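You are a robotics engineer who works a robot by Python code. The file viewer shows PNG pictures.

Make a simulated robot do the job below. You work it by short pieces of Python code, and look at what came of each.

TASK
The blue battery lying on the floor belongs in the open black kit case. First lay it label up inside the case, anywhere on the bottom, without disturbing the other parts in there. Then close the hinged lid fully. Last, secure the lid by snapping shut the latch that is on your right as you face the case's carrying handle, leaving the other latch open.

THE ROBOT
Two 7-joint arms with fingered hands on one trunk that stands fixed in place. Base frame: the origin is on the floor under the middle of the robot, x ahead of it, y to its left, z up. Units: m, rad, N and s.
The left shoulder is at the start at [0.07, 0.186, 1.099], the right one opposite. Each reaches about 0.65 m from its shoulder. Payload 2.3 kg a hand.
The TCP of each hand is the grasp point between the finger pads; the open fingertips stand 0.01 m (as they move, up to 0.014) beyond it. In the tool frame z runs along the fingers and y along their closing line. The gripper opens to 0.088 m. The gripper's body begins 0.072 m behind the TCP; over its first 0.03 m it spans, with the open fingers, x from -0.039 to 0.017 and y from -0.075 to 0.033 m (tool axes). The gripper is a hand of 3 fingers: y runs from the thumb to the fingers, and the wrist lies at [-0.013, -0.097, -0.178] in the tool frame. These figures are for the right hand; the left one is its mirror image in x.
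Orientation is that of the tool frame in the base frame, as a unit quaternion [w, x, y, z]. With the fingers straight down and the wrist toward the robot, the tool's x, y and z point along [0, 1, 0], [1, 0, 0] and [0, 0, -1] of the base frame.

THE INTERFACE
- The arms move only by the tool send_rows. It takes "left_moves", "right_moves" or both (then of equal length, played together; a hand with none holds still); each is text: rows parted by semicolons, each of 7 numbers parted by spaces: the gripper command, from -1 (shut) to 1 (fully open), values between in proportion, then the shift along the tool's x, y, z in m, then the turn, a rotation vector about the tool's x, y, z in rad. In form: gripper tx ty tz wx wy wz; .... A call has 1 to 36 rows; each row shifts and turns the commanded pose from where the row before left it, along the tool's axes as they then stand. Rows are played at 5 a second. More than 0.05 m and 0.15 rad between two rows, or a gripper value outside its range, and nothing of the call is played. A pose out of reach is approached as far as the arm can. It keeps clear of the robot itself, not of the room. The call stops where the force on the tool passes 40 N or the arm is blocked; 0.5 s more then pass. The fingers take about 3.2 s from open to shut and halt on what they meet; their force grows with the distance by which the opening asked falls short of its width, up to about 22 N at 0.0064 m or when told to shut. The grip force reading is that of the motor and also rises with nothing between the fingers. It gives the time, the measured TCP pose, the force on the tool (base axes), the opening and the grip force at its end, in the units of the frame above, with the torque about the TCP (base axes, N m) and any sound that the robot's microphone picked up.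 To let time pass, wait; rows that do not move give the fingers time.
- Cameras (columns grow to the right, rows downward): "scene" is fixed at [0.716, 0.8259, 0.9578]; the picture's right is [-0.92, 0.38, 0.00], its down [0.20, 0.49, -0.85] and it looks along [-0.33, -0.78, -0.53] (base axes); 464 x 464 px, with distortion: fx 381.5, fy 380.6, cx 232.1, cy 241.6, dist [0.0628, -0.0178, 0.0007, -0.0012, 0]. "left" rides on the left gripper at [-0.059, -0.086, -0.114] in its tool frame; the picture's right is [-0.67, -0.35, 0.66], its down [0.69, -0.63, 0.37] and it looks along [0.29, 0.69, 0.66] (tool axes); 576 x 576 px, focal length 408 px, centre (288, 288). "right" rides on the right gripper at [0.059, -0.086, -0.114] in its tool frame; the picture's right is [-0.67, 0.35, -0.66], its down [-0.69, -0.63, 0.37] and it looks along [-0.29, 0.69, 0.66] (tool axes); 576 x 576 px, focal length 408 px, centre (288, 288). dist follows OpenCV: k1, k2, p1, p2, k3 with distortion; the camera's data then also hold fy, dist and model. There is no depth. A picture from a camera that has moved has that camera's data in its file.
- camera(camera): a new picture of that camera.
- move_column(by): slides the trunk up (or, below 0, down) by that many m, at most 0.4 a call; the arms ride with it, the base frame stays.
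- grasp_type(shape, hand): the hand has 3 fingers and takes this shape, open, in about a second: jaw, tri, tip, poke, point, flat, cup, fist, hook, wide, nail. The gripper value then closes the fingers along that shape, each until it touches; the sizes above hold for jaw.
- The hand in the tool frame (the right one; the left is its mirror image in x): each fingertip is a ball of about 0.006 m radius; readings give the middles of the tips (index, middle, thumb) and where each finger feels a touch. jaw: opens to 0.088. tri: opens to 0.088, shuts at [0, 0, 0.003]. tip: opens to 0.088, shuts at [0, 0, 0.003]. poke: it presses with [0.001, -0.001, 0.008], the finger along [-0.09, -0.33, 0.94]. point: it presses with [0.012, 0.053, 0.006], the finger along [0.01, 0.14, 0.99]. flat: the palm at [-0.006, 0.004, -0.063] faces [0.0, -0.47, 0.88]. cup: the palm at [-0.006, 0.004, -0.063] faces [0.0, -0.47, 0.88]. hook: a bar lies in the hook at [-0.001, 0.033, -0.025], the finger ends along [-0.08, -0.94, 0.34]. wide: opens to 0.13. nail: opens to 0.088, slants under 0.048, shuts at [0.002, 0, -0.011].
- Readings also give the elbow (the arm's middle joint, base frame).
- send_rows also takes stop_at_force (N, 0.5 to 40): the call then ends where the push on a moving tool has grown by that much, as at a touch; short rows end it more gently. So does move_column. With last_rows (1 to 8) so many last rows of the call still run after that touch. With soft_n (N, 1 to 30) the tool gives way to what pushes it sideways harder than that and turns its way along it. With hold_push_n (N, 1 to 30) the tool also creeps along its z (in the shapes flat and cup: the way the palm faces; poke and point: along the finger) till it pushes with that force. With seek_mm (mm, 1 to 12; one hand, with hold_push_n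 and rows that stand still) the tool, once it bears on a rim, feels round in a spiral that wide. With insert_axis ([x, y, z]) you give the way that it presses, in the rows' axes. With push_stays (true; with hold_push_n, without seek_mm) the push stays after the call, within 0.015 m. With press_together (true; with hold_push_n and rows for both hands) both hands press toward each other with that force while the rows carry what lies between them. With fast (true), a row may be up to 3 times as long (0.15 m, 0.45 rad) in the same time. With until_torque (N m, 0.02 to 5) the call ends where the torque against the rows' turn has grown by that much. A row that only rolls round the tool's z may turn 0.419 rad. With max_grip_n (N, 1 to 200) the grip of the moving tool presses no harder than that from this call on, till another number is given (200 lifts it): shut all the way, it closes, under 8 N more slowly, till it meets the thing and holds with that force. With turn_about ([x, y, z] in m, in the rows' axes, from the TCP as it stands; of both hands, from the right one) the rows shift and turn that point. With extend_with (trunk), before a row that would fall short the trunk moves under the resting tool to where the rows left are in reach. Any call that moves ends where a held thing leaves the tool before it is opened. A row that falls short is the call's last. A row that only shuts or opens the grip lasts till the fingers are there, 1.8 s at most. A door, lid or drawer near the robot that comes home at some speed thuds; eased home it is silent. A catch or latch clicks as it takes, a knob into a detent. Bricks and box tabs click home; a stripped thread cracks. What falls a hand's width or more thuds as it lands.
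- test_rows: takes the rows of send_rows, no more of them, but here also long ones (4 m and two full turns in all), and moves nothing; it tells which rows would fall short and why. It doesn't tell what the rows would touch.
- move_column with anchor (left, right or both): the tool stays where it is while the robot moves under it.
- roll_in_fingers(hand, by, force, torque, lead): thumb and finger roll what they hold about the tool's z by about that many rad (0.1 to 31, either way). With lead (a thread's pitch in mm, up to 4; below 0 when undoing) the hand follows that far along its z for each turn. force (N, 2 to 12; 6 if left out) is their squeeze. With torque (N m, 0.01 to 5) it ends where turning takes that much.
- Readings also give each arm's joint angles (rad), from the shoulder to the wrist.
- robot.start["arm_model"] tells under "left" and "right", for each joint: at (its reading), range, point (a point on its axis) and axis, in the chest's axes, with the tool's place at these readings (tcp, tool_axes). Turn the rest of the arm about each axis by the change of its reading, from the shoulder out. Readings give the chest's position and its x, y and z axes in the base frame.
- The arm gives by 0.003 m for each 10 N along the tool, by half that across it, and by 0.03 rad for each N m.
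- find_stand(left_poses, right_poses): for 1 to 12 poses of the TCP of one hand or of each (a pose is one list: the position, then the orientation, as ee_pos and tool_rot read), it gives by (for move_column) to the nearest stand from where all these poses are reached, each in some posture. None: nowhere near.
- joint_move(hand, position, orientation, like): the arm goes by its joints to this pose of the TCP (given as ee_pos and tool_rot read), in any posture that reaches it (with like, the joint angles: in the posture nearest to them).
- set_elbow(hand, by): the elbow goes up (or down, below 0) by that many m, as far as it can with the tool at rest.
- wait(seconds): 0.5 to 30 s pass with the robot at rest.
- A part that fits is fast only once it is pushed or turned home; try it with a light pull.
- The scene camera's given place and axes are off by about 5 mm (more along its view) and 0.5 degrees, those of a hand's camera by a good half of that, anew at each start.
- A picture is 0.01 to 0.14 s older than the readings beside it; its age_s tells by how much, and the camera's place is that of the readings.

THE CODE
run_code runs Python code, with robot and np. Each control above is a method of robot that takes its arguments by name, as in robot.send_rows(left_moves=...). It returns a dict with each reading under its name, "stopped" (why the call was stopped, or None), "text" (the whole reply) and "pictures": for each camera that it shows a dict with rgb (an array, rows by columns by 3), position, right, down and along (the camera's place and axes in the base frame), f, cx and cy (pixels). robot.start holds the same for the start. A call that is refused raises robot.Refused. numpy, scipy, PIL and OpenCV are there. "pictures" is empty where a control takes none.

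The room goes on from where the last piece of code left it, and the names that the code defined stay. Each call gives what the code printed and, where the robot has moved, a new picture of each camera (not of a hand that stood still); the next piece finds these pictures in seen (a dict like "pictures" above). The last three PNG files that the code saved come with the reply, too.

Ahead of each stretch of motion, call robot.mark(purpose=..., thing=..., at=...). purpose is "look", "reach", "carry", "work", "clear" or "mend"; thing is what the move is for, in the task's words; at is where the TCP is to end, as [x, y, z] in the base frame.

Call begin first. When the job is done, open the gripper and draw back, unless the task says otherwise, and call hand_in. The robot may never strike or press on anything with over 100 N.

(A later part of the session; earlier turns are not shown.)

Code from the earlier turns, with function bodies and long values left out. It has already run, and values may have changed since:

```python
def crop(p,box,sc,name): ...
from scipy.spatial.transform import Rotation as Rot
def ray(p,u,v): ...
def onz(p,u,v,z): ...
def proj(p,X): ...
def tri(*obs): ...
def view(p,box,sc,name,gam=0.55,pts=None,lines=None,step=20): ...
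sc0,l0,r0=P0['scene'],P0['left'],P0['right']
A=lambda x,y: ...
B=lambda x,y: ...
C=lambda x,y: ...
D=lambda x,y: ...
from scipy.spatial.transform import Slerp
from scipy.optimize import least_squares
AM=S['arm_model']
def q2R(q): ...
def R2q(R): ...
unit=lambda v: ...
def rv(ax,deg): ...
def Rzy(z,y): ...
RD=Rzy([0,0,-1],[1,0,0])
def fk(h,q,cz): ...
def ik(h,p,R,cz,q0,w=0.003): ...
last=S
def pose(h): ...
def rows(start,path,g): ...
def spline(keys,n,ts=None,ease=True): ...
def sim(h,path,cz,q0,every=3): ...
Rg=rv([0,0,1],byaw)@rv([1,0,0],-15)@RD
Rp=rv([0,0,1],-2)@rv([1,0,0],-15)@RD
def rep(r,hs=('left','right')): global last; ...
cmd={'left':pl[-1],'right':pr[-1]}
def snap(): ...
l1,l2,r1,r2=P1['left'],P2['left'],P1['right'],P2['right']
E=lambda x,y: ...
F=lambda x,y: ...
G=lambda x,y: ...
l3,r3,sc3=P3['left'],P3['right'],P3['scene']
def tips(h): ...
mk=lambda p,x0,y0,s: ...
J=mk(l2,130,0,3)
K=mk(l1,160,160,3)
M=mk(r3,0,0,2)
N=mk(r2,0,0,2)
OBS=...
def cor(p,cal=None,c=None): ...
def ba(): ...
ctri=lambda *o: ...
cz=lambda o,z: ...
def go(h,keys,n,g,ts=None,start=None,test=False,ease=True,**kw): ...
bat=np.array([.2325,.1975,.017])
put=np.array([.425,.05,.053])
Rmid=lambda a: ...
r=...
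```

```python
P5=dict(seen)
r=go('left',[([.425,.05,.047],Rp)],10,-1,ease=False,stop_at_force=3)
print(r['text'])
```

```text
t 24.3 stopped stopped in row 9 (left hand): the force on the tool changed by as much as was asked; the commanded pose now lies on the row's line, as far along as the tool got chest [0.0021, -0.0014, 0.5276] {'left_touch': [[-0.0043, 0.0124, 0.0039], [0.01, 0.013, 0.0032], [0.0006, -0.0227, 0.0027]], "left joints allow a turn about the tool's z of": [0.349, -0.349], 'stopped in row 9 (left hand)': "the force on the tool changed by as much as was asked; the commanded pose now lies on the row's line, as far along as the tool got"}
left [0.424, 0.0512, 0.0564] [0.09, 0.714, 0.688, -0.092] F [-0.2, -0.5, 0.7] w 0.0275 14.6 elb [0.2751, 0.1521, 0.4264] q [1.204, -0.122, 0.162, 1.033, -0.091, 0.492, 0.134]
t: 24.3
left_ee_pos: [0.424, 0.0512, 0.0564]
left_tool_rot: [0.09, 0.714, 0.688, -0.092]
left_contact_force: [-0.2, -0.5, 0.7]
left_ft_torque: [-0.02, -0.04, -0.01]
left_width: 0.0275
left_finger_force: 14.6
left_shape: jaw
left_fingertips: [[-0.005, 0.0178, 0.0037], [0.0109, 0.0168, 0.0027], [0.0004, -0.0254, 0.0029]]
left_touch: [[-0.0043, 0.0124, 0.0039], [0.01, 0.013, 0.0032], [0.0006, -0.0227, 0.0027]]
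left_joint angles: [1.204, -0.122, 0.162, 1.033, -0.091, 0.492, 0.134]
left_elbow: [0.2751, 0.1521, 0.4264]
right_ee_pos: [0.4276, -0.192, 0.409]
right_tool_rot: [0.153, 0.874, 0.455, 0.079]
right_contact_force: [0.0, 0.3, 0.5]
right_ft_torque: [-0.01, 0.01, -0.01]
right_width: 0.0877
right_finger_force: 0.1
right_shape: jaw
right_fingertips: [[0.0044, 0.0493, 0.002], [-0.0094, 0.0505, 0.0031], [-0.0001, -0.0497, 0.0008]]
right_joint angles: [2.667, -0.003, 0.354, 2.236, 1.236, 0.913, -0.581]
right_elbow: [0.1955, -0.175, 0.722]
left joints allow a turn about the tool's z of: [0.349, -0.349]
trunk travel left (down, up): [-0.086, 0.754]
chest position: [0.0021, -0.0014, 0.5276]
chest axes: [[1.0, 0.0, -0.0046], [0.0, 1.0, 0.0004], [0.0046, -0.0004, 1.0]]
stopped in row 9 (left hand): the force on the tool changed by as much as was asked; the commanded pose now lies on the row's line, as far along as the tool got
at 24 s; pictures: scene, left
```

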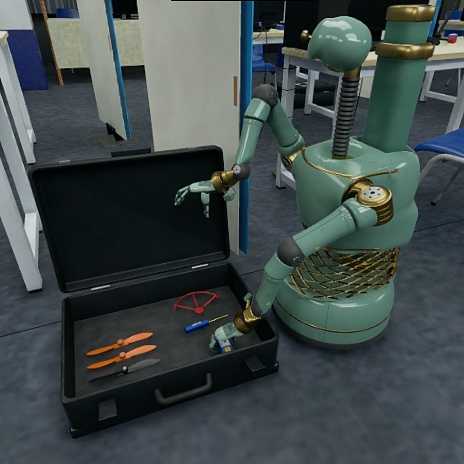

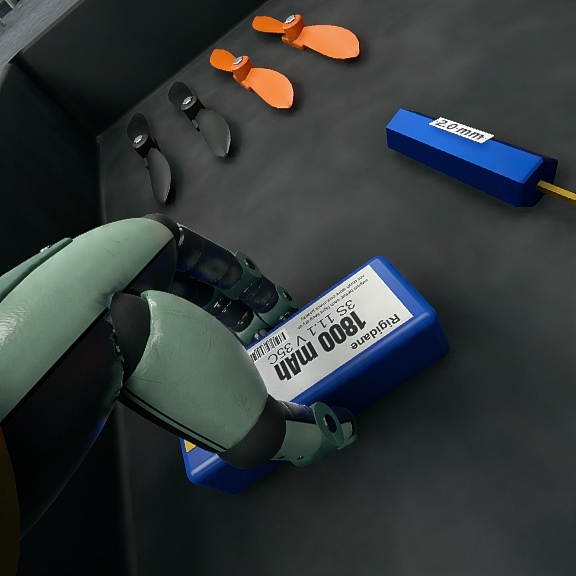

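```python
view(r1,(50,385,120,520),8,'a.png',step=10)
view(r2,(280,190,380,330),7,'b.png',step=10)
view(r3,(430,40,576,200),6,'c.png',step=10)
```

```text
at 24 s; pictures: a.png, b.png, c.png
```

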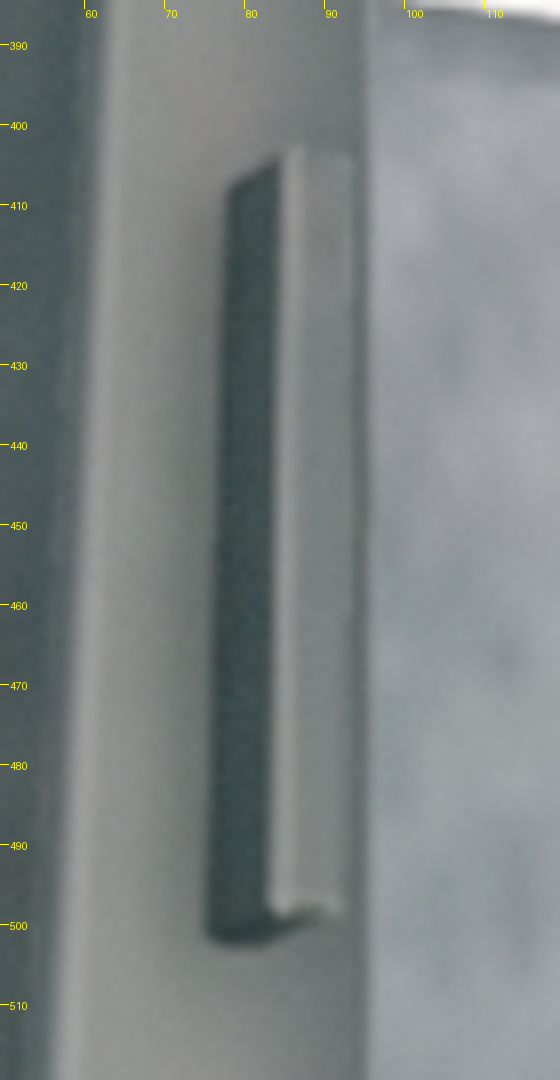

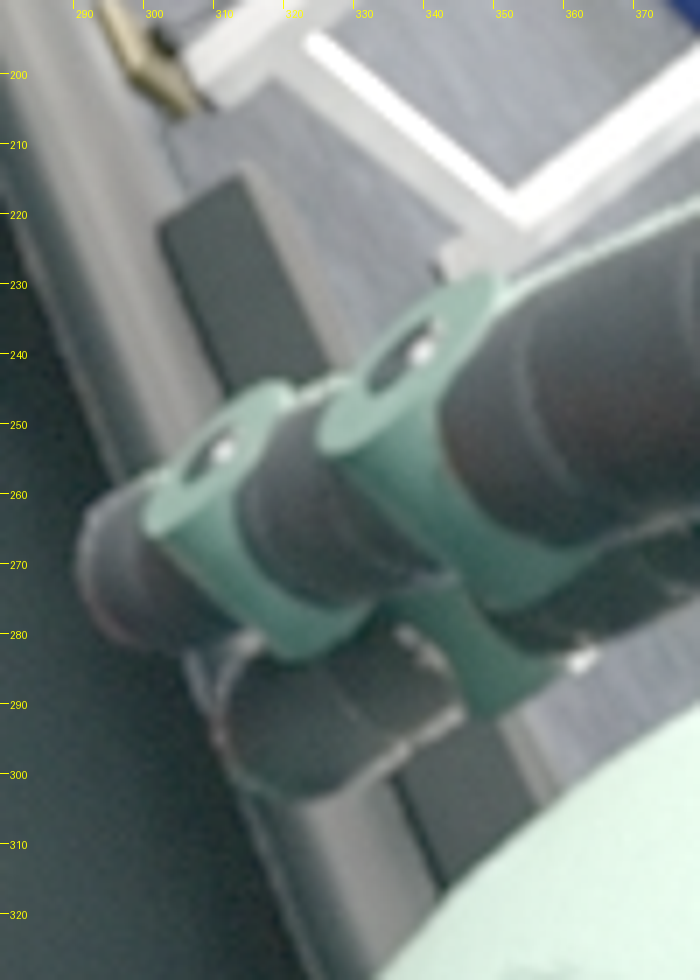

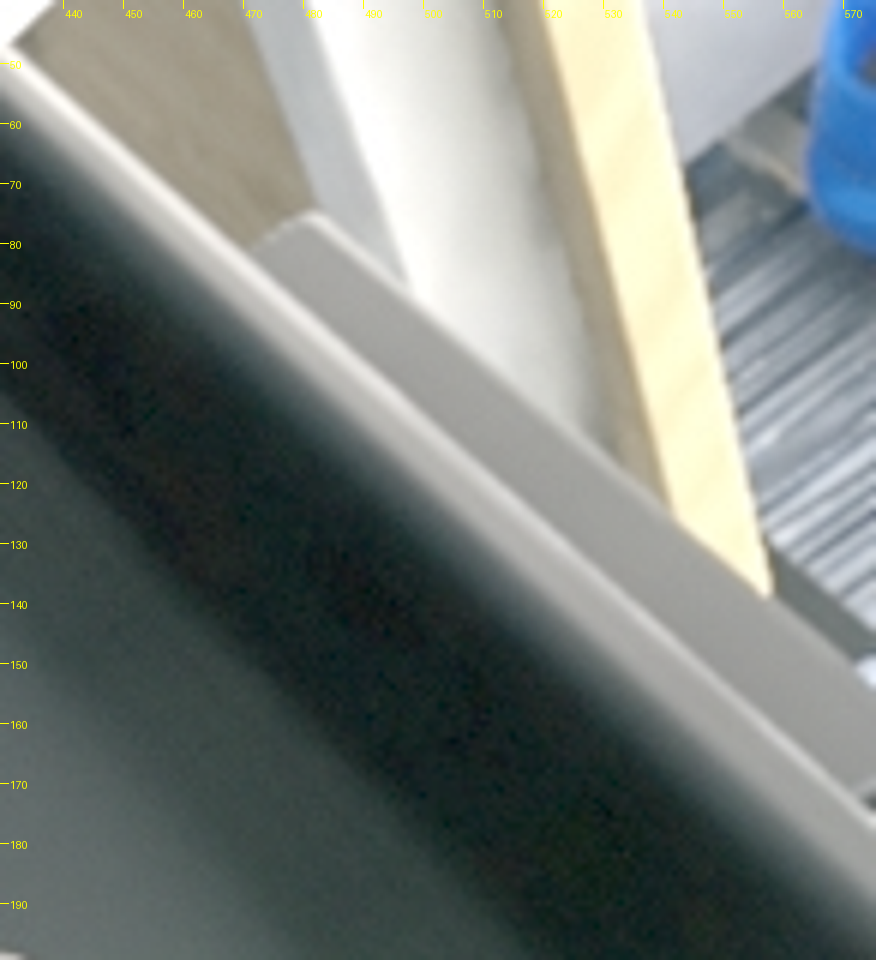

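```python
G2=mk(r1,50,385,8); N2=mk(r2,280,190,7); M2=mk(r3,430,40,6); C2=mk(r0,260,420,7); A2=mk(sc0,90,130,8)
names=['ox','oy','oz','yaw','th','r0','r1','h0','h1','L','ta','tb','tr','tl']
x0=np.array([.568,-.256,.144,-2.05,98,.012,.413,0,.045,.283,.03,.04,.43,.06])
def frame(x,th=None):
    Rz=rv([0,0,1],x[3]); t=np.radians(x[4] if th is None else th)
    return x[:3],Rz@np.array([[1,0,0],[0,np.cos(t),-np.sin(t)],[0,np.sin(t),np.cos(t)]])
def LP(x,a,r,h,th=None): o,R=frame(x,th); return o+R@[a,r,h]
def resid(x,show=False):
    ox,oy,oz,yaw,th,ra,rb,h0,h1,Lh,ta,tb,tr,tl=x; out=[]
    def pt(o,*c,**k): out.extend(proj(cor(o[0]),LP(x,*c,**k))-o[1:])
    def ln(o,c1,c2,**k):
        p=cor(o[0]); og,d=ray(p,*o[1:]); a=LP(x,*c1,**k); b=LP(x,*c2,**k); n=unit(np.cross(a-og,b-og)); out.append(n@d*p['f'])
    for o in OBS['hA1']: pt(o,.2,0,0)
    for o in OBS['hA2']: pt(o,.14,0,0)
    for o in OBS['hB1']: pt(o,-.14,0,0)
    for o in OBS['hB2']: pt(o,-.2,0,0)
    for o in [G2(283,148),N2(243,170),M2(314,208),A2(167,176)]: pt(o,tl,tr,ta)
    for o in [G2(270,912),C2(466,483),A2(487,144)]: pt(o,-tl,tr,ta)
    for o in [G2(226,190),N2(158,226)]: pt(o,tl,rb,ta)
    for o in [G2(206,945),C2(405,485)]: pt(o,-tl,rb,ta)
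    pt(G2(354,155),tl,tr,tb); pt(G2(346,915),-tl,tr,tb); pt(C2(505,512),-tl,tr,tb)
    ln(M2(772,597),(-tl,tr,ta),(tl,tr,ta))
    for o in [G(384,200),G(385,420),G(386,1100),C2(312,1085),C2(470,570),N(860,975),N(900,1090),A2(700,153)]: ln(o,(-.2,rb,h1),(.2,rb,h1))
    for o in [M2(15,48),M2(245,247),M2(850,790)]: ln(o,(-.2,rb,h0),(.2,rb,h0))
    for o in [M(300,268),M(550,65),N(200,388),N(400,241),G(100,145),A(92,400),B(435,150)]: ln(o,(Lh,.1,h0+.0),(Lh,.3,h0+.0))
    for o in [M(165,500),M(152,1050),K(900,125),J(900,44)]: ln(o,(-.2,ra,h0),(.2,ra,h0))
    if show: print(np.round(out,1))
    return np.array(out)
s=least_squares(resid,x0,loss='soft_l1',x_scale=[.01]*3+[1,1]+[.01]*9); LX=s.x; print(dict(zip(names,np.round(LX,4)))); resid(LX,True)
def lidlines(th=None,x=None):
    x=LX if x is None else x
    ox,oy,oz,yaw,_,ra,rb,h0,h1,Lh,ta,tb,tr,tl=x; Ls=[]
    for h in (h0,h1): Ls.append([LP(x,a,r,h,th) for a,r in [(-Lh,ra),(-Lh,rb),(0,rb),(Lh,rb),(Lh,ra),(-Lh,ra)]])
    for h in (ta,tb): Ls.append([LP(x,a,r,h,th) for a,r in [(-tl,rb),(-tl,tr),(tl,tr),(tl,rb),(-tl,rb)]])
    return Ls
view(cor(sc0),(20,130,300,450),3.4,'a.png',lines=lidlines()+lidlines(0)[:1])
view(cor(l2),(130,0,576,400),2.4,'b.png',lines=lidlines(0)[:1])
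print(ctri((sc0,126,140),(r2,478,514),(r1,400,543)), ctri((sc0,99,118.5),(r2,498,471),(r1,437,499)))
view(r1,(370,470,470,570),7,'c.png',gam=1.5,step=10)
```

```text
{'ox': np.float64(0.567), 'oy': np.float64(-0.2548), 'oz': np.float64(0.1468), 'yaw': np.float64(-2.2246), 'th': np.float64(99.822), 'r0': np.float64(0.0023), 'r1': np.float64(0.4135), 'h0': np.float64(0.0072), 'h1': np.float64(0.0493), 'L': np.float64(0.296), 'ta': np.float64(0.0218), 'tb': np.float64(0.0333), 'tr': np.float64(0.4286), 'tl': np.float64(0.059)}
[ 0.4  0.1  0.   0.5  0.3  0.1  0.6 -0.8  0.1  1.9  0.4  1.   0.6 -0.7
 -0.4  0.8 -1.4 -0.6 -0.   0.2  0.  -0.6 -0.8 -0.6  0.2 -0.4 -0.5  0.2
  0.1 -1.4  0.5 -0.6 -1.5  0.8  0.2 -0.8 -0.7  0.1  0.2 -0.1  0.9 -0.4
  0.3 -1.1 -1.1  0.7  0.1 -0.   1.  -0.6  0.6 -0.5 -0.4 -0.3  0.1 -0.9
 -1.  -0.6 -0.1 -0.  -0.6 -1.5 -0.5  0.4  0.  -0.8 -0.2  0.9  0.5  0.
  0.3  0.6 -0.3 -0.7  2.7 -1.6 -0.9 -0.1  0.3 -0.5  1.5  0.5 -2.8 -0.3
 -0.3  0.8 -0.5 -0.5  0.5 -0.5  0.1]
(array([ 0.3364, -2.1666,  0.0323]), [array([1.3, 0.7]), array([-0.6, -1.4]), array([ 0.9, -1.3])]) (array([ 0.4686, -2.7535,  0.0704]), [array([-0.1, -0.1]), array([0.7, 1.2]), array([-0.6, -1. ])])
at 24 s; pictures: a.png, b.png, c.png
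```

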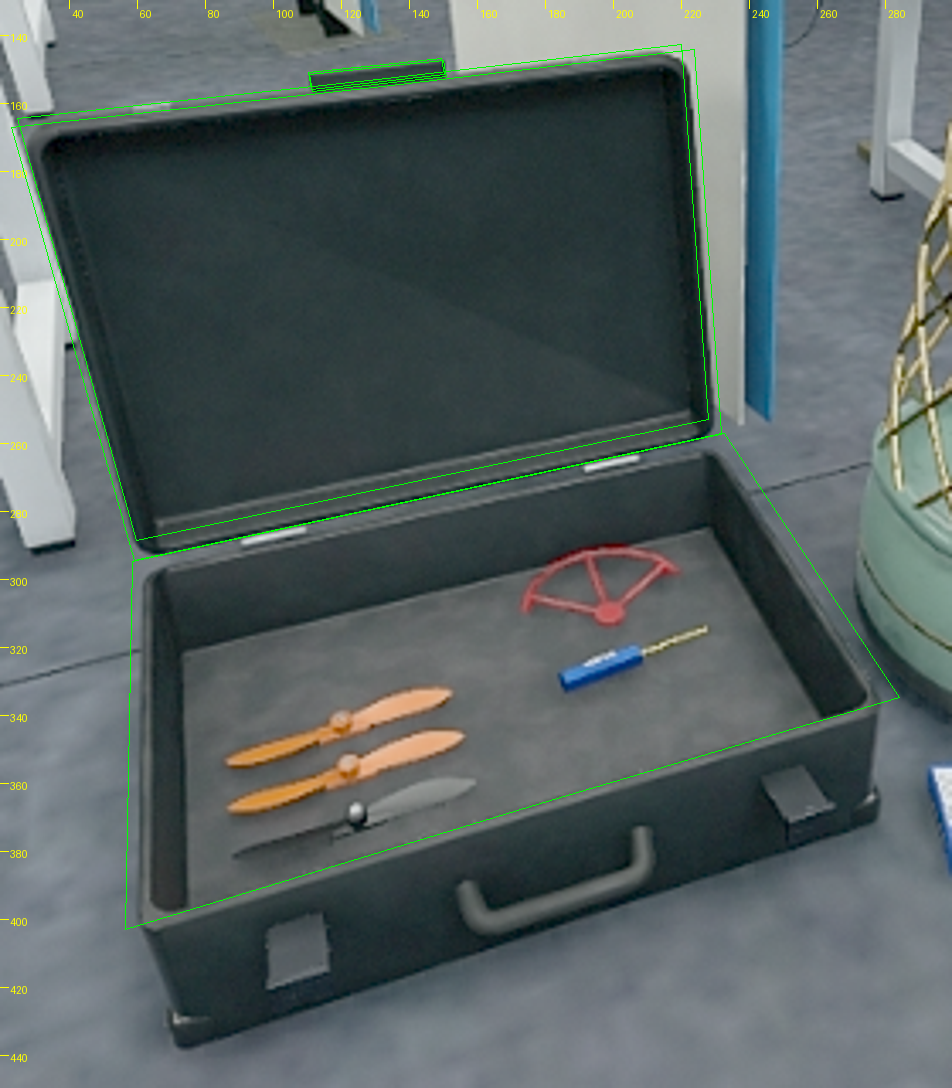

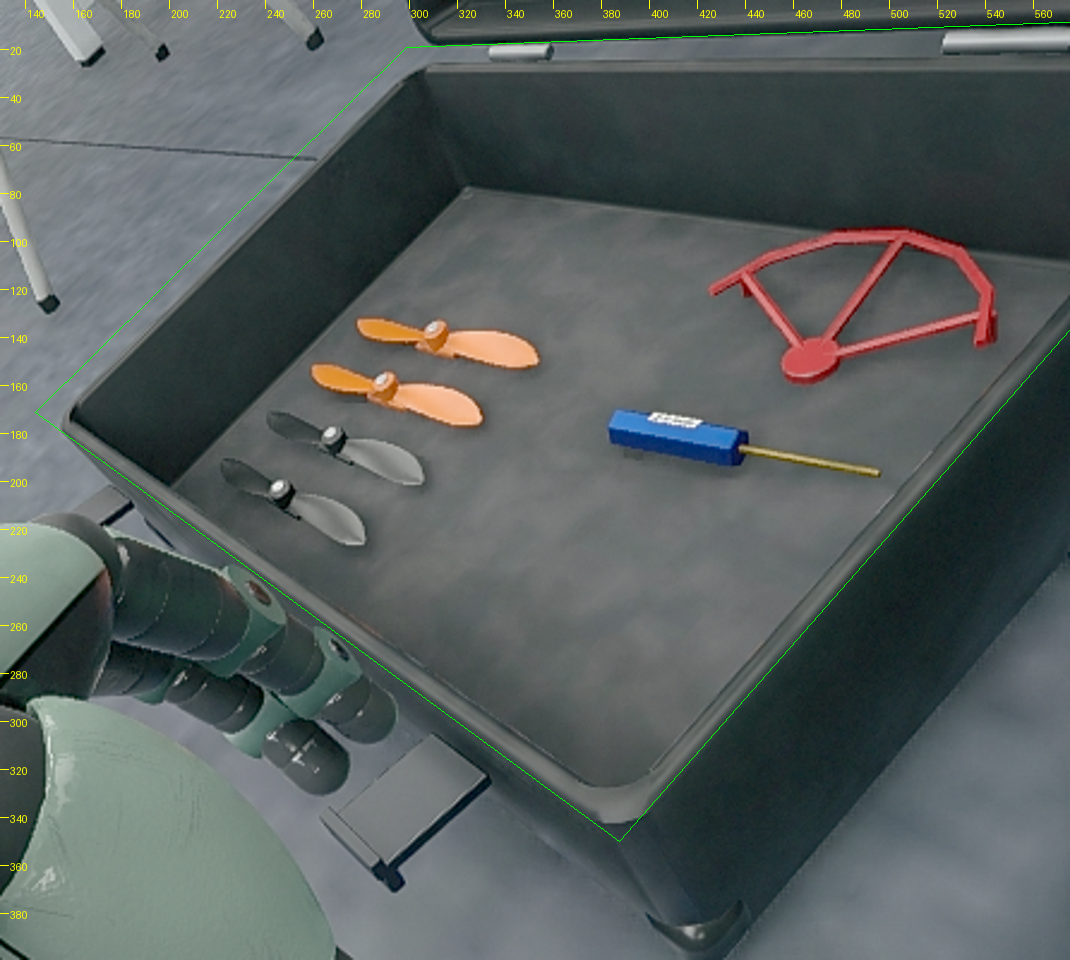

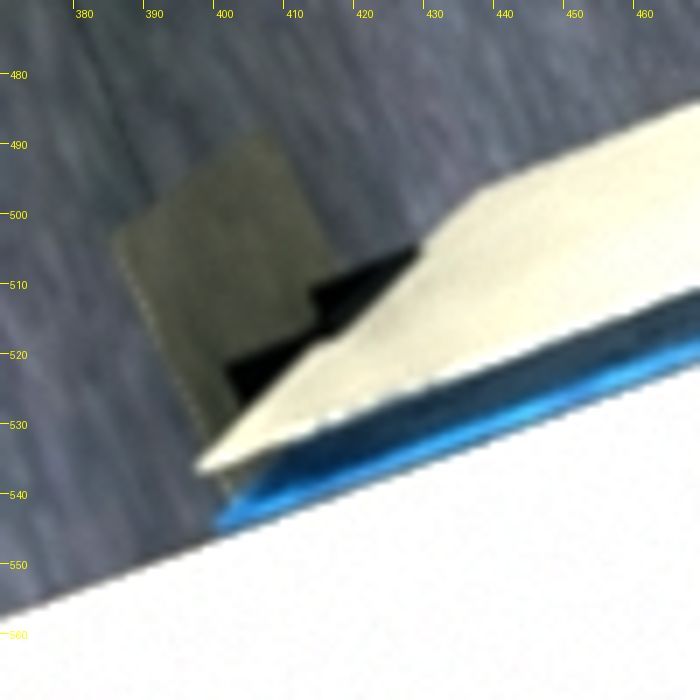

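```python
LX=np.array([.567,-.2548,.146,-2.2,100.6,.008,.414,0.001,.043,.286,.0165,.028,.429,.06])
def seg(a,b,ra,rb,n): return [np.r_[np.array(a)*(1-t)+np.array(b)*t,ra*(1-t)+rb*t] for t in np.linspace(0,1,n)]
BODY=seg([-.004,.03,-.06],[-.01,-.035,-.1],.016,.022,4)+seg([-.013,-.055,-.12],[-.013,-.097,-.178],.034,.036,3)+[np.array([.06,-.09,-.12,.028])]
def fing(x): return seg([x,.05,.0025],[x,.053,-.028],.006,.0085,5)+seg([x,.046,-.04],[x,.035,-.055],.0085,.009,2)
THUMB=seg([0,-.05,.001],[0,-.047,-.02],.006,.008,5)+seg([.001,-.043,-.035],[.003,-.025,-.085],.009,.015,4)
HM={'thumb':np.array(THUMB+fing(.005)+fing(-.009)+BODY),'middle':np.array(fing(-.009)+fing(.005)+THUMB+BODY),
    'point':np.array(seg([.012,.052,0],[.011,.048,-.028],.006,.0085,5)+seg([.01,.043,-.04],[.008,.035,-.055],.0085,.009,2)+seg([-.012,.03,-.055],[-.012,.017,-.028],.009,.009,3)+seg([.005,0,-.017],[.005,-.025,-.08],.007,.015,4)+BODY)}
def hs(h,k,p,R):
    m=HM[k].copy()
    if h=='left': m[:,0]*=-1
    return p+m[:,:3]@R.T,m[:,3]
def boxd(Q,lo,hi):
    c=(np.array(lo)+hi)/2; e=(np.array(hi)-lo)/2; d=np.abs(Q-c)-e
    return np.linalg.norm(np.maximum(d,0),axis=1)+np.minimum(d.max(1),0)
def dists(X,rad,th):
    o,R=frame(LX,th); Q=(X-o)@R; o,R=frame(LX,0); Q0=(X-o)@R
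    return dict(lid=boxd(Q,[-.286,.008,0],[.286,LX[6],LX[8]])-rad,tab=boxd(Q,[-.06,.4,LX[10]],[.06,LX[12],LX[11]])-rad,
      base=boxd(Q0,[-.286,.008,-.146],[.286,.414,0])-rad,latch=boxd(Q0,[-.21,.414,-.045],[-.17,.48,-.014])-rad,handle=boxd(Q0,[-.07,.414,-.07],[.07,.465,-.048])-rad)
def plan(k,czs,q0,ths=(79,60,40,20,0),a=-.042):
    lo,hi=np.array(AM['left']['range']).T; lo=lo+.08; hi=hi-.08; lo[3]=.6; n=len(ths); czs=np.broadcast_to(czs,(n,))
    def f(x,show=False):
        Q=x.reshape(n,7); out=[]; Rs=[]
        for q,th,c in zip(Q,ths,czs):
            p,R,pts=fk('left',q,c); X,rad=hs('left',k,p,R); Rs.append(R)
            e=X[0]-LP(LX,a,LX[6]+.007,LX[10]-.006,th); out.append(e*300)
            d=dists(X,rad,th); far=np.linalg.norm(X-X[0],axis=1); want=np.minimum(.25*far,.02)
            out+= [np.minimum(d[z]-want,0)*100 for z in ('lid','base','latch','handle')]+[np.minimum(d['tab']-.3*want,0)*150]
            if show:
                Rl=frame(LX,th)[1]; print(th,'e %.4f'%np.linalg.norm(e),'q',q.round(2),'fing(lid)',(unit(X[0]-X[4])@Rl).round(2),'y(lid)',(R[:,1]@Rl).round(2),'wr',pts[5].round(2),'el',pts[3].round(2),{z:round(d[z][far>.025].min(),3) for z in ('lid','base','latch')},'tab %.4f'%d['tab'].min())
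        out.append(.15*np.diff(Q,axis=0).ravel()); out.append(.03*(Q[0]-q0))
        for i in range(n-1): out.append(.3*Rot.from_matrix(Rs[i+1]@Rs[i].T).as_rotvec())
        return np.concatenate(out)
    s=least_squares(f,np.tile(np.clip(q0,lo+.01,hi-.01),n),bounds=(np.tile(lo,n),np.tile(hi,n)),max_nfev=40)
    print(k,czs[0],'cost',s.cost); f(s.x,True); return s.x.reshape(n,7)
import time; t0=time.time()
SOL={}
for k,q0 in [('thumb',[2,-.2,.5,1,0,0,0]),('point',[2,-.2,.5,1,0,0,0])]:
    SOL[k]=plan(k,.53,np.array(q0,float)); print(time.time()-t0)
```

```text
thumb 0.53 cost 8.419839937436903
79 e 0.0000 q [ 2.02 -0.26  0.93  0.77  0.29  0.22 -0.15] fing(lid) [ 0.29 -0.63  0.72] y(lid) [ 0.84  0.54 -0.05] wr [ 0.43 -0.03  0.6 ] el [0.27 0.11 0.61] {'lid': np.float64(0.026), 'base': np.float64(0.419), 'latch': np.float64(0.473)} tab 0.0000
60 e 0.0000 q [ 2.08  0.14  0.82  1.03  0.49 -0.15 -0.49] fing(lid) [ 0.09 -0.94  0.33] y(lid) [0.93 0.31 0.21] wr [0.46 0.1  0.6 ] el [0.28 0.2  0.63] {'lid': np.float64(0.028), 'base': np.float64(0.386), 'latch': np.float64(0.435)} tab 0.0000
40 e 0.0002 q [ 1.71  0.52  1.05  1.    0.59 -0.44 -1.07] fing(lid) [ 0.05 -1.    0.06] y(lid) [0.91 0.21 0.37] wr [0.47 0.22 0.49] el [0.28 0.28 0.55] {'lid': np.float64(0.02), 'base': np.float64(0.293), 'latch': np.float64(0.327)} tab 0.0000
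20 e 0.0035 q [ 1.77  0.48  0.81  1.25 -0.34  0.01 -1.06] fing(lid) [ 0.31 -0.3  -0.9 ] y(lid) [ 0.68 -0.49  0.55] wr [0.45 0.19 0.45] el [0.28 0.28 0.56] {'lid': np.float64(0.008), 'base': np.float64(0.183), 'latch': np.float64(0.229)} tab -0.0114
0 e 0.0030 q [ 1.32  0.15  0.42  0.6   0.22  0.16 -0.39] fing(lid) [ 0.14 -0.19 -0.97] y(lid) [0.94 0.24 0.23] wr [0.45 0.2  0.32] el [0.28 0.21 0.45] {'lid': np.float64(0.006), 'base': np.float64(0.039), 'latch': np.float64(0.13)} tab -0.0112
1.8681347370147705
point 0.53 cost 3.3930744108447697
79 e 0.0000 q [ 2.12 -0.02  1.    1.07 -0.15 -0.27  0.06] fing(lid) [ 0.08 -0.76  0.65] y(lid) [0.88 0.25 0.4 ] wr [0.42 0.02 0.62] el [0.27 0.16 0.64] {'lid': np.float64(0.019), 'base': np.float64(0.399), 'latch': np.float64(0.474)} tab -0.0000
60 e 0.0000 q [ 2.19  0.34  0.83  1.28  0.03 -0.52 -0.12] fing(lid) [-0.05 -0.95  0.32] y(lid) [ 0.94 -0.08  0.34] wr [0.44 0.14 0.61] el [0.26 0.25 0.64] {'lid': np.float64(0.024), 'base': np.float64(0.361), 'latch': np.float64(0.418)} tab 0.0000
40 e 0.0003 q [ 2.19  0.51  0.5   1.39  0.3  -0.57 -0.3 ] fing(lid) [-0.06 -1.   -0.01] y(lid) [ 0.98 -0.2  -0.  ] wr [0.43 0.23 0.54] el [0.25 0.29 0.63] {'lid': np.float64(0.027), 'base': np.float64(0.275), 'latch': np.float64(0.31)} tab -0.0004
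20 e 0.0013 q [ 2.13  0.13  0.19  1.32 -0.32 -0.41 -0.29] fing(lid) [-0.03 -0.23 -0.97] y(lid) [ 0.9  -0.44 -0.07] wr [0.44 0.18 0.51] el [0.27 0.21 0.63] {'lid': np.float64(0.005), 'base': np.float64(0.175), 'latch': np.float64(0.209)} tab -0.0097
0 e 0.0016 q [ 1.02  0.56  1.19  0.6   0.23 -0.62 -0.62] fing(lid) [ 0.14 -0.82 -0.56] y(lid) [ 0.95  0.17 -0.26] wr [0.4  0.31 0.27] el [0.24 0.29 0.41] {'lid': np.float64(0.01), 'base': np.float64(0.025), 'latch': np.float64(0.073)} tab -0.0036
3.4160168170928955
at 24 s; pictures: none, as the robot has not moved
```

```python
def plan(k,czs,q0,ths=(79,60,40,20,0),a=-.042,slope=-.17,quiet=False):
    lo,hi=np.array(AM['left']['range']).T; lo=lo+.08; hi=hi-.08; lo[3]=.65; n=len(ths); czs=np.broadcast_to(czs,(n,))
    def f(x,show=False,wt=150):
        Q=x.reshape(n,7); out=[]; Rs=[]
        for q,th,c in zip(Q,ths,czs):
            p,R,pts=fk('left',q,c); X,rad=hs('left',k,p,R); Rs.append(R)
            e=X[0]-LP(LX,a,LX[6]+.007,LX[10]-.006,th); out.append(e*300)
            d=dists(X,rad,th); far=np.linalg.norm(X-X[0],axis=1); want=np.minimum(.25*far,.02)
            out+= [np.minimum(d[z]-want,0)*100 for z in ('lid','base','latch','handle')]+[np.minimum(d['tab']-.3*want*(far>.03),0)*wt*(far>.016)]
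            Rl=frame(LX,th)[1]; fd=unit(X[0]-X[4])@Rl; out.append([5*min(fd[2]-slope,0),3*max(fd[1]+.45,0)])
            if show: print(th,'e %.4f'%np.linalg.norm(e),'q',q.round(2),'f',fd.round(2),'y',(R[:,1]@Rl).round(2),'wr',pts[5].round(2),'el',pts[3].round(2),[float(round(d[z][far>.025].min(),3)) for z in ('lid','base','latch')],'tab %.4f'%d['tab'].min())
        out.append(.1*np.diff(Q,axis=0).ravel()); out.append(.02*(Q[0]-q0))
        for i in range(n-1): out.append(.3*Rot.from_matrix(Rs[i+1]@Rs[i].T).as_rotvec())
        return np.concatenate(out)
    x=np.tile(np.clip(q0,lo+.01,hi-.01),n)
    for wt in (0,150): s=least_squares(f,x,bounds=(np.tile(lo,n),np.tile(hi,n)),max_nfev=30,kwargs=dict(wt=wt)); x=s.x
    print(k,czs[0],q0,'cost',s.cost); f(s.x,True); return s.x.reshape(n,7)
for k,q0 in [('thumb',[2,-.2,.5,1,0,0,0]),('point',[2,-.2,.5,1,0,0,0]),('point',[2,0,.3,1,0,0,-2]),('middle',[2,0,.3,1,-.8,0,-2])]:
    SOL[k,q0[6]]=plan(k,.53,np.array(q0,float))
```

```text
thumb 0.53 [ 2.  -0.2  0.5  1.   0.   0.   0. ] cost 0.1516764157147815
79 e 0.0000 q [ 2.09 -0.3   0.77  0.84  0.82  0.25  0.04] f [ 0.26 -0.44  0.86] y [ 0.92  0.14 -0.36] wr [ 0.42 -0.04  0.59] el [0.26 0.11 0.62] [0.023, 0.401, 0.467] tab 0.0000
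60 e 0.0000 q [2.2  0.13 0.66 1.33 0.59 0.13 0.35] f [ 0.23 -0.72  0.65] y [ 0.87  0.03 -0.49] wr [0.43 0.09 0.57] el [0.27 0.2  0.65] [0.028, 0.333, 0.399] tab 0.0000
40 e 0.0000 q [2.06 0.43 0.56 1.46 0.29 0.1  0.61] f [ 0.31 -0.88  0.35] y [ 0.71  0.13 -0.69] wr [0.43 0.19 0.5 ] el [0.27 0.27 0.61] [0.031, 0.22, 0.301] tab -0.0000
20 e 0.0000 q [ 1.67  0.58  0.63  1.36 -0.09  0.29  1.01] f [ 0.54 -0.84  0.03] y [ 0.46  0.44 -0.77] wr [0.41 0.24 0.38] el [0.27 0.3  0.53] [0.03, 0.093, 0.171] tab -0.0007
0 e 0.0007 q [ 1.04  0.29  0.73  0.65 -0.27  0.37  1.51] f [ 0.78 -0.59 -0.21] y [ 0.2   0.74 -0.64] wr [0.38 0.22 0.23] el [0.25 0.24 0.4 ] [0.022, 0.026, 0.025] tab -0.0041
point 0.53 [ 2.  -0.2  0.5  1.   0.   0.   0. ] cost 0.25126086846268925
79 e 0.0000 q [ 2.24 -0.09  0.88  1.1  -0.37 -0.18 -0.25] f [ 0.39 -0.85  0.35] y [0.58 0.39 0.72] wr [0.41 0.   0.63] el [0.26 0.15 0.66] [0.023, 0.396, 0.488] tab 0.0000
60 e 0.0000 q [ 2.21  0.3   0.84  1.24 -0.13 -0.47 -0.9 ] f [ 0.3  -0.95 -0.09] y [ 0.5  -0.07  0.86] wr [0.44 0.13 0.63] el [0.26 0.24 0.65] [0.025, 0.36, 0.42] tab -0.0012
40 e 0.0001 q [ 1.79  0.64  0.9   1.06  0.4  -0.78 -2.26] f [ 0.5  -0.85 -0.18] y [ 0.07 -0.32  0.94] wr [0.46 0.27 0.49] el [0.26 0.31 0.56] [0.022, 0.252, 0.261] tab -0.0019
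20 e 0.0000 q [ 1.81  0.56  0.29  1.24 -1.87  0.87 -1.44] f [ 0.9  -0.43  0.07] y [-0.26 -0.93 -0.27] wr [0.41 0.31 0.4 ] el [0.27 0.3  0.55] [0.011, 0.148, 0.187] tab -0.0002
0 e 0.0005 q [ 1.18  0.41  0.38  0.65 -1.72  0.94 -1.95] f [ 0.88 -0.47  0.02] y [-0.09 -0.51 -0.85] wr [0.39 0.31 0.27] el [0.26 0.27 0.43] [0.011, 0.014, 0.065] tab -0.0009
point 0.53 [ 2.   0.   0.3  1.   0.   0.  -2. ] cost 0.09394334661916852
79 e 0.0000 q [ 2.22 -0.21  0.93  0.76 -0.28 -0.46 -1.9 ] f [ 0.87 -0.44  0.22] y [-0.26 -0.4   0.88] wr [ 0.41 -0.01  0.68] el [0.25 0.12 0.65] [0.011, 0.414, 0.463] tab 0.0000
60 e 0.0000 q [ 2.26  0.18  0.9   1.09 -0.27 -0.61 -2.48] f [ 0.85 -0.51  0.11] y [-0.39 -0.85  0.37] wr [0.43 0.1  0.67] el [0.26 0.21 0.66] [0.013, 0.372, 0.438] tab -0.0000
40 e 0.0000 q [ 2.11  0.61  0.93  1.48 -0.65 -0.44 -2.86] f [ 0.87 -0.49  0.07] y [-0.33 -0.9  -0.28] wr [0.42 0.19 0.58] el [0.25 0.3  0.62] [0.012, 0.278, 0.32] tab -0.0003
20 e 0.0000 q [ 1.79  0.83  0.82  1.64 -1.43  0.05 -2.77] f [ 0.9  -0.44  0.08] y [-0.08 -0.62 -0.78] wr [0.39 0.25 0.44] el [0.24 0.34 0.55] [0.011, 0.148, 0.186] tab -0.0002
0 e 0.0004 q [ 1.18  0.43  0.43  0.65 -1.77  0.93 -1.96] f [ 0.88 -0.47  0.03] y [-0.08 -0.51 -0.86] wr [0.39 0.31 0.27] el [0.26 0.27 0.43] [0.011, 0.014, 0.064] tab -0.0008
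middle 0.53 [ 2.   0.   0.3  1.  -0.8  0.  -2. ] cost 0.30445384011578264
79 e 0.0002 q [ 1.89 -0.06  1.13  0.68  0.26 -0.65 -1.22] f [ 0.1  -0.9   0.43] y [0.33 0.52 0.79] wr [0.47 0.04 0.6 ] el [0.29 0.15 0.59] [0.021, 0.346, 0.449] tab -0.0049
60 e 0.0003 q [ 2.17 -0.03  0.94  0.65 -0.44 -1.06 -2.57] f [ 0.92 -0.39  0.04] y [-0.48 -0.88  0.05] wr [0.45 0.07 0.7 ] el [0.27 0.16 0.65] [0.008, 0.362, 0.435] tab -0.0005
40 e 0.0000 q [ 2.19  0.35  0.83  1.22 -0.71 -0.77 -2.92] f [ 0.9  -0.44  0.05] y [-0.41 -0.67 -0.62] wr [0.44 0.15 0.62] el [0.26 0.25 0.65] [0.012, 0.273, 0.315] tab -0.0005
20 e 0.0001 q [ 2.12  0.39  0.37  1.57 -1.01 -0.04 -2.92] f [ 0.89 -0.45  0.05] y [-0.19 -0.25 -0.95] wr [0.41 0.21 0.48] el [0.26 0.27 0.62] [0.012, 0.148, 0.19] tab -0.0005
0 e 0.0001 q [ 1.54  0.29  0.16  1.18 -1.07  0.53 -2.85] f [ 0.88 -0.47  0.04] y [-0.04  0.04 -1.  ] wr [0.39 0.25 0.31] el [0.29 0.25 0.5 ] [0.013, 0.015, 0.074] tab -0.0006
at 24 s; pictures: none, as the robot has not moved
```

```python
CZ=last['chest position'][2]
QT=plan('thumb',CZ,np.array([2,-.2,.5,1,0,0,0.]),a=-.044)
THS=[79,60,40,20,0]
RT=[fk('left',q,CZ)[1] for q in QT]
TH=np.array([0,-.05,.001])
def Lpose(th,dr=0,dh=0,a=-.044):
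    R=Slerp(THS[::-1],Rot.from_matrix(RT[::-1]))(np.clip(th,0,79)).as_matrix()
    return LP(LX,a,LX[6]+.007+dr,LX[10]-.006+dh,th)-R@TH,R
def segd(X,a,b):
    a=np.array(a);b=np.array(b); t=np.clip((X-a)@(b-a)/((b-a)@(b-a)),0,1); return np.linalg.norm(X-a-t[:,None]*(b-a),axis=1)
def body(h,q,c):
    p,R,pts=fk(h,q,c); X,rad=hs(h,'thumb',p,R)
    arm=np.array(seg(pts[1],pts[3],.04,.04,6)+seg(pts[3],pts[5],.04,.033,7)); return np.r_[X,arm[:,:3]],np.r_[rad,arm[:,3]],pts
def chk(paths,ths,q0=None,every=2):
    q={h:np.array(last[h+'_joint angles']) for h in ('left','right')} if q0 is None else dict(q0); c=last['chest position'][2]
    n=len(next(iter(paths.values()))); ths=np.broadcast_to(ths,(n,))
    for i in range(n):
        s=''; Bd={}
        for h in ('left','right'):
            e=0
            if h in paths: q[h],e=ik(h,*paths[h][i],c,q[h])
            X,rad,pts=Bd[h]=body(h,q[h],c)
            if h in paths:
                d=dists(X,rad,ths[i]); s+=' | %s e%.3f q%s lid %.3f/%.3f tab %.3f base %.3f lat %.3f'%(h[0],e,q[h].round(1),d['lid'][:5].min(),d['lid'][5:].min(),d['tab'].min(),min(d['base'].min(),d['handle'].min()),d['latch'].min())
                if h=='right': s+=' part %.3f'%(segd(X[:,:2],[.19,-.345],[.34,-1.14])-rad).min()
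        dd=(np.linalg.norm(Bd['left'][0][:,None]-Bd['right'][0],axis=2)-Bd['left'][1][:,None]-Bd['right'][1]).min()
        if i%every==0 or i==n-1: print(i,'%.0f'%ths[i],'LR %.3f'%dd,s)
    return q
def RR(yaw,pitch,lean): return rv([1,0,0],-lean)@rv([0,0,1],yaw)@rv([0,1,0],-pitch)@RD
def Rpose(th,R,r=.388,dh=0,a=-.11): return LP(LX,a,r,LX[8]+.007+dh,th)-R@TH,R
Ra=RR(-25,25,8)
pr=spline([pose('right'),(np.array([.48,-.25,.56]),RR(-32,25,3)),Rpose(100.6,Ra,.445,-.05),Rpose(100.6,Ra,.438,.012),Rpose(100.6,Ra,.388,.016)],18)
q=chk({'right':pr},100.6)
print(robot.test_rows(right_moves=rows(pose('right'),pr,1))['text'])
```

```text
thumb 0.5276 [ 2.  -0.2  0.5  1.   0.   0.   0. ] cost 0.11031800109238761
79 e 0.0000 q [ 2.05 -0.26  0.84  0.83  0.7   0.22  0.03] f [ 0.22 -0.44  0.87] y [ 0.94  0.17 -0.31] wr [ 0.42 -0.03  0.59] el [0.27 0.11 0.61] [0.022, 0.4, 0.462] tab 0.0000
60 e 0.0000 q [2.15 0.17 0.71 1.27 0.68 0.05 0.13] f [ 0.16 -0.73  0.67] y [ 0.91  0.01 -0.41] wr [0.44 0.1  0.57] el [0.27 0.21 0.64] [0.023, 0.335, 0.399] tab 0.0000
40 e 0.0000 q [1.97 0.51 0.69 1.39 0.55 0.01 0.17] f [ 0.24 -0.89  0.4 ] y [ 0.77  0.08 -0.63] wr [0.44 0.2  0.49] el [0.27 0.29 0.59] [0.031, 0.222, 0.298] tab 0.0000
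20 e 0.0000 q [ 1.58  0.66  0.81  1.33 -0.02  0.22  0.74] f [ 0.49 -0.87  0.05] y [ 0.52  0.41 -0.75] wr [0.41 0.25 0.38] el [0.26 0.31 0.51] [0.031, 0.093, 0.173] tab -0.0004
0 e 0.0006 q [ 1.02  0.32  0.79  0.65 -0.4   0.38  1.54] f [ 0.77 -0.61 -0.19] y [ 0.25  0.74 -0.63] wr [0.38 0.23 0.23] el [0.25 0.24 0.4 ] [0.023, 0.027, 0.022] tab -0.0037
0 101 LR 0.189  | r e0.000 q[ 2.7  0.   0.3  2.2  1.3  0.9 -0.7] lid 0.122/0.071 tab 0.136 base 0.253 lat 0.414 part 0.126
2 101 LR 0.209  | r e0.000 q[ 2.8  0.   0.3  2.1  1.4  0.9 -0.9] lid 0.123/0.074 tab 0.114 base 0.289 lat 0.445 part 0.118
4 101 LR 0.241  | r e0.000 q[ 2.9  0.1  0.3  2.   1.5  0.8 -1.1] lid 0.116/0.069 tab 0.092 base 0.330 lat 0.484 part 0.107
6 101 LR 0.280  | r e0.000 q[ 2.9  0.2  0.3  1.9  1.5  0.8 -1.4] lid 0.099/0.056 tab 0.072 base 0.368 lat 0.525 part 0.093
8 101 LR 0.288  | r e0.000 q[ 2.9  0.3  0.2  1.8  1.6  0.8 -1.6] lid 0.072/0.048 tab 0.054 base 0.397 lat 0.565 part 0.075
10 101 LR 0.288  | r e0.000 q[ 2.9  0.4  0.2  1.6  1.6  0.7 -1.9] lid 0.030/0.060 tab 0.054 base 0.397 lat 0.570 part 0.040
12 101 LR 0.288  | r e0.000 q[ 2.9  0.6  0.2  1.5  1.6  0.7 -2.2] lid 0.027/0.056 tab 0.047 base 0.397 lat 0.570 part 0.002
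14 101 LR 0.288  | r e0.000 q[ 2.9  0.7  0.1  1.5  1.5  0.6 -2.2] lid 0.024/0.046 tab 0.055 base 0.397 lat 0.570 part -0.021
16 101 LR 0.288  | r e0.000 q[ 2.9  0.7  0.1  1.6  1.3  0.6 -2. ] lid 0.009/0.015 tab 0.053 base 0.397 lat 0.570 part -0.024
17 101 LR 0.288  | r e0.000 q[ 2.9  0.7  0.1  1.7  1.2  0.6 -1.9] lid 0.006/0.001 tab 0.044 base 0.390 lat 0.570 part -0.024
every row is in reach
right fingertips at the last pose, as now bent (base frame): [[0.536, -0.413, 0.561], [0.531, -0.426, 0.562], [0.452, -0.385, 0.516]]
at 24 s; pictures: scene
```

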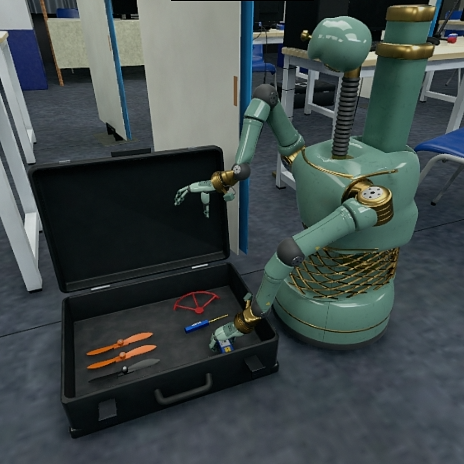

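```python
print(ctri((sc0,126.2,140),(r1,397.3,536)), ctri((sc0,99,118.5),(r1,437.5,496.5)),ctri((sc0,131.2,139),(r1,400,544.5)))
for z in (0,.05,.08,.1): print(z,onz(cor(sc0),238,254,z),onz(cor(sc0),247,253,z))
for pp,u,v in [(r2,445,532),(r2,540,497),(r1,370,557.5),(r1,469.5,521.5),(sc0,152.6,150),(sc0,140,10)]:
    o,d=ray(cor(pp),u,v); print(o,d[:2]/abs(d[1]))
view(r2,(430,440,576,576),6,'a.png',gam=2,step=10)
view(sc0,(200,200,290,290),9,'b.png',gam=.8,step=10)
```

```text
(array([ 0.3593, -2.0714,  0.0704]), [array([-0.5, -0.3]), array([-0.2,  0.9])]) (array([ 0.4705, -2.7785,  0.0674]), [array([-0.6, -0.5]), array([-0.3,  1. ])]) (array([ 0.3266, -2.0395,  0.0831]), [array([-0.5, -0.2]), array([-0.1,  0.9])])
0 [ 0.1546 -0.4589  0.    ] [ 0.1144 -0.4505  0.    ]
0.05 [ 0.1842 -0.3916  0.05  ] [ 0.1461 -0.3836  0.05  ]
0.08 [ 0.2019 -0.3512  0.08  ] [ 0.1651 -0.3435  0.08  ]
0.1 [ 0.2137 -0.3243  0.1   ] [ 0.1778 -0.3168  0.1   ]
[ 0.3634 -0.0748  0.6562] [-0.025 -1.   ]
[ 0.3634 -0.0748  0.6562] [-0.0246 -1.    ]
[ 0.3631 -0.0738  1.0545] [-0.0204 -1.    ]
[ 0.3631 -0.0738  1.0545] [-0.0216 -1.    ]
[0.7192 0.8255 0.9546] [-0.189 -1.   ]
[0.7192 0.8255 0.9546] [-0.2001 -1.    ]
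at 24 s; pictures: a.png, b.png
```

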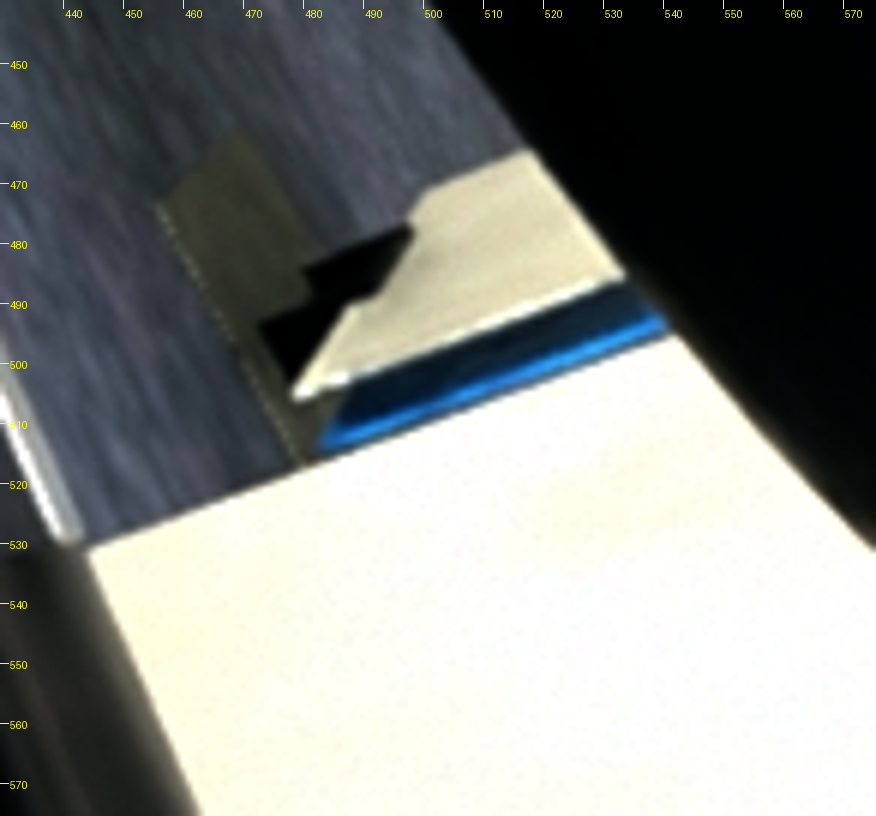

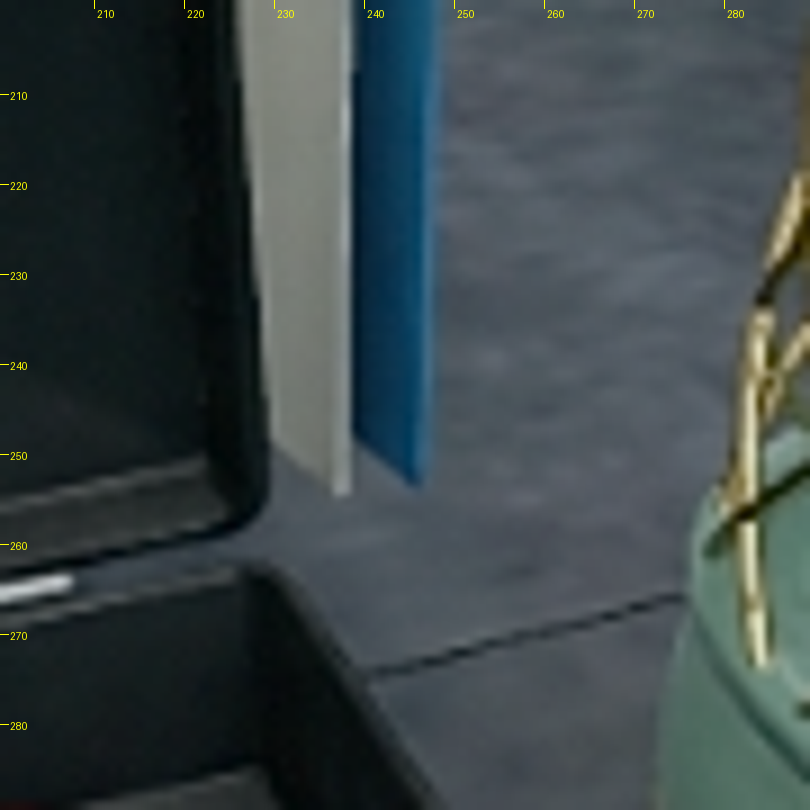

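```python
def partd(X,rad): return min((segd(X[:,:2],[.196,-.365],[.34,-1.14])-rad).min(),(segd(X[:,:2],[.16,-.36],[.3,-1.14])-rad).min())
def evalR(path,ths):
    q=np.array(last['right_joint angles']); m=[]; ths=np.broadcast_to(ths,(len(path),))
    for (p,R),th in zip(path,ths):
        q,e=ik('right',p,R,CZ,q); X,rad,pts=body('right',q,CZ); d=dists(X,rad,th)
        m.append([e,partd(X,rad),d['lid'][:5].min(),d['lid'][9:].min(),d['tab'].min(),q[0],q[3]])
    m=np.array(m); return 'e %.3f part %.3f tip %.3f rest %.3f tab %.3f q1 %.2f q4 %.2f elb %s'%(m[:,0].max(),*m[:,1:5].min(0),m[:,5].max(),m[:,6].min(),pts[3].round(2))
for a in (-.07,-.02,.02):
  for yaw,pitch,lean in [(-25,20,8),(-45,15,5),(-25,5,12),(-55,5,10)]:
    Ra=RR(yaw,pitch,lean)
    pr=spline([pose('right'),Rpose(100.6,Ra,.42,-.13,a),Rpose(100.6,Ra,.45,-.05,a),Rpose(100.6,Ra,.44,.010,a),Rpose(100.6,Ra,.398,.016,a)],16)
    print(a,yaw,pitch,lean,evalR(pr,100.6))
```

```text
-0.07 -25 20 8 e 0.000 part 0.001 tip 0.007 rest 0.042 tab 0.019 q1 2.74 q4 1.06 elb [ 0.18 -0.32  0.67]
-0.07 -45 15 5 e 0.000 part 0.028 tip 0.008 rest 0.043 tab 0.019 q1 2.71 q4 0.79 elb [ 0.21 -0.3   0.67]
-0.07 -25 5 12 e 0.004 part 0.021 tip 0.008 rest 0.041 tab 0.016 q1 2.71 q4 0.31 elb [ 0.23 -0.31  0.64]
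-0.07 -55 5 10 e 0.005 part 0.059 tip 0.009 rest 0.031 tab 0.018 q1 2.70 q4 0.21 elb [ 0.24 -0.28  0.65]
-0.02 -25 20 8 e 0.002 part 0.035 tip 0.007 rest 0.042 tab 0.015 q1 2.68 q4 0.26 elb [ 0.23 -0.3   0.64]
-0.02 -45 15 5 e 0.017 part 0.088 tip 0.007 rest 0.043 tab 0.009 q1 2.67 q4 0.21 elb [ 0.27 -0.26  0.61]
-0.02 -25 5 12 e 0.032 part 0.080 tip 0.005 rest 0.036 tab 0.002 q1 2.67 q4 0.21 elb [ 0.27 -0.26  0.61]
-0.02 -55 5 10 e 0.036 part 0.093 tip 0.007 rest 0.028 tab 0.001 q1 2.67 q4 0.21 elb [ 0.28 -0.25  0.6 ]
0.02 -25 20 8 e 0.027 part 0.084 tip 0.005 rest 0.032 tab 0.008 q1 2.66 q4 0.21 elb [ 0.27 -0.26  0.6 ]
0.02 -45 15 5 e 0.043 part 0.092 tip 0.005 rest 0.040 tab 0.002 q1 2.66 q4 0.21 elb [ 0.28 -0.25  0.6 ]
0.02 -25 5 12 e 0.057 part 0.087 tip -0.001 rest 0.029 tab 0.001 q1 2.66 q4 0.21 elb [ 0.28 -0.26  0.6 ]
0.02 -55 5 10 e 0.062 part 0.095 tip 0.003 rest 0.025 tab -0.001 q1 2.66 q4 0.21 elb [ 0.28 -0.25  0.6 ]
at 24 s; pictures: none, as the robot has not moved
```

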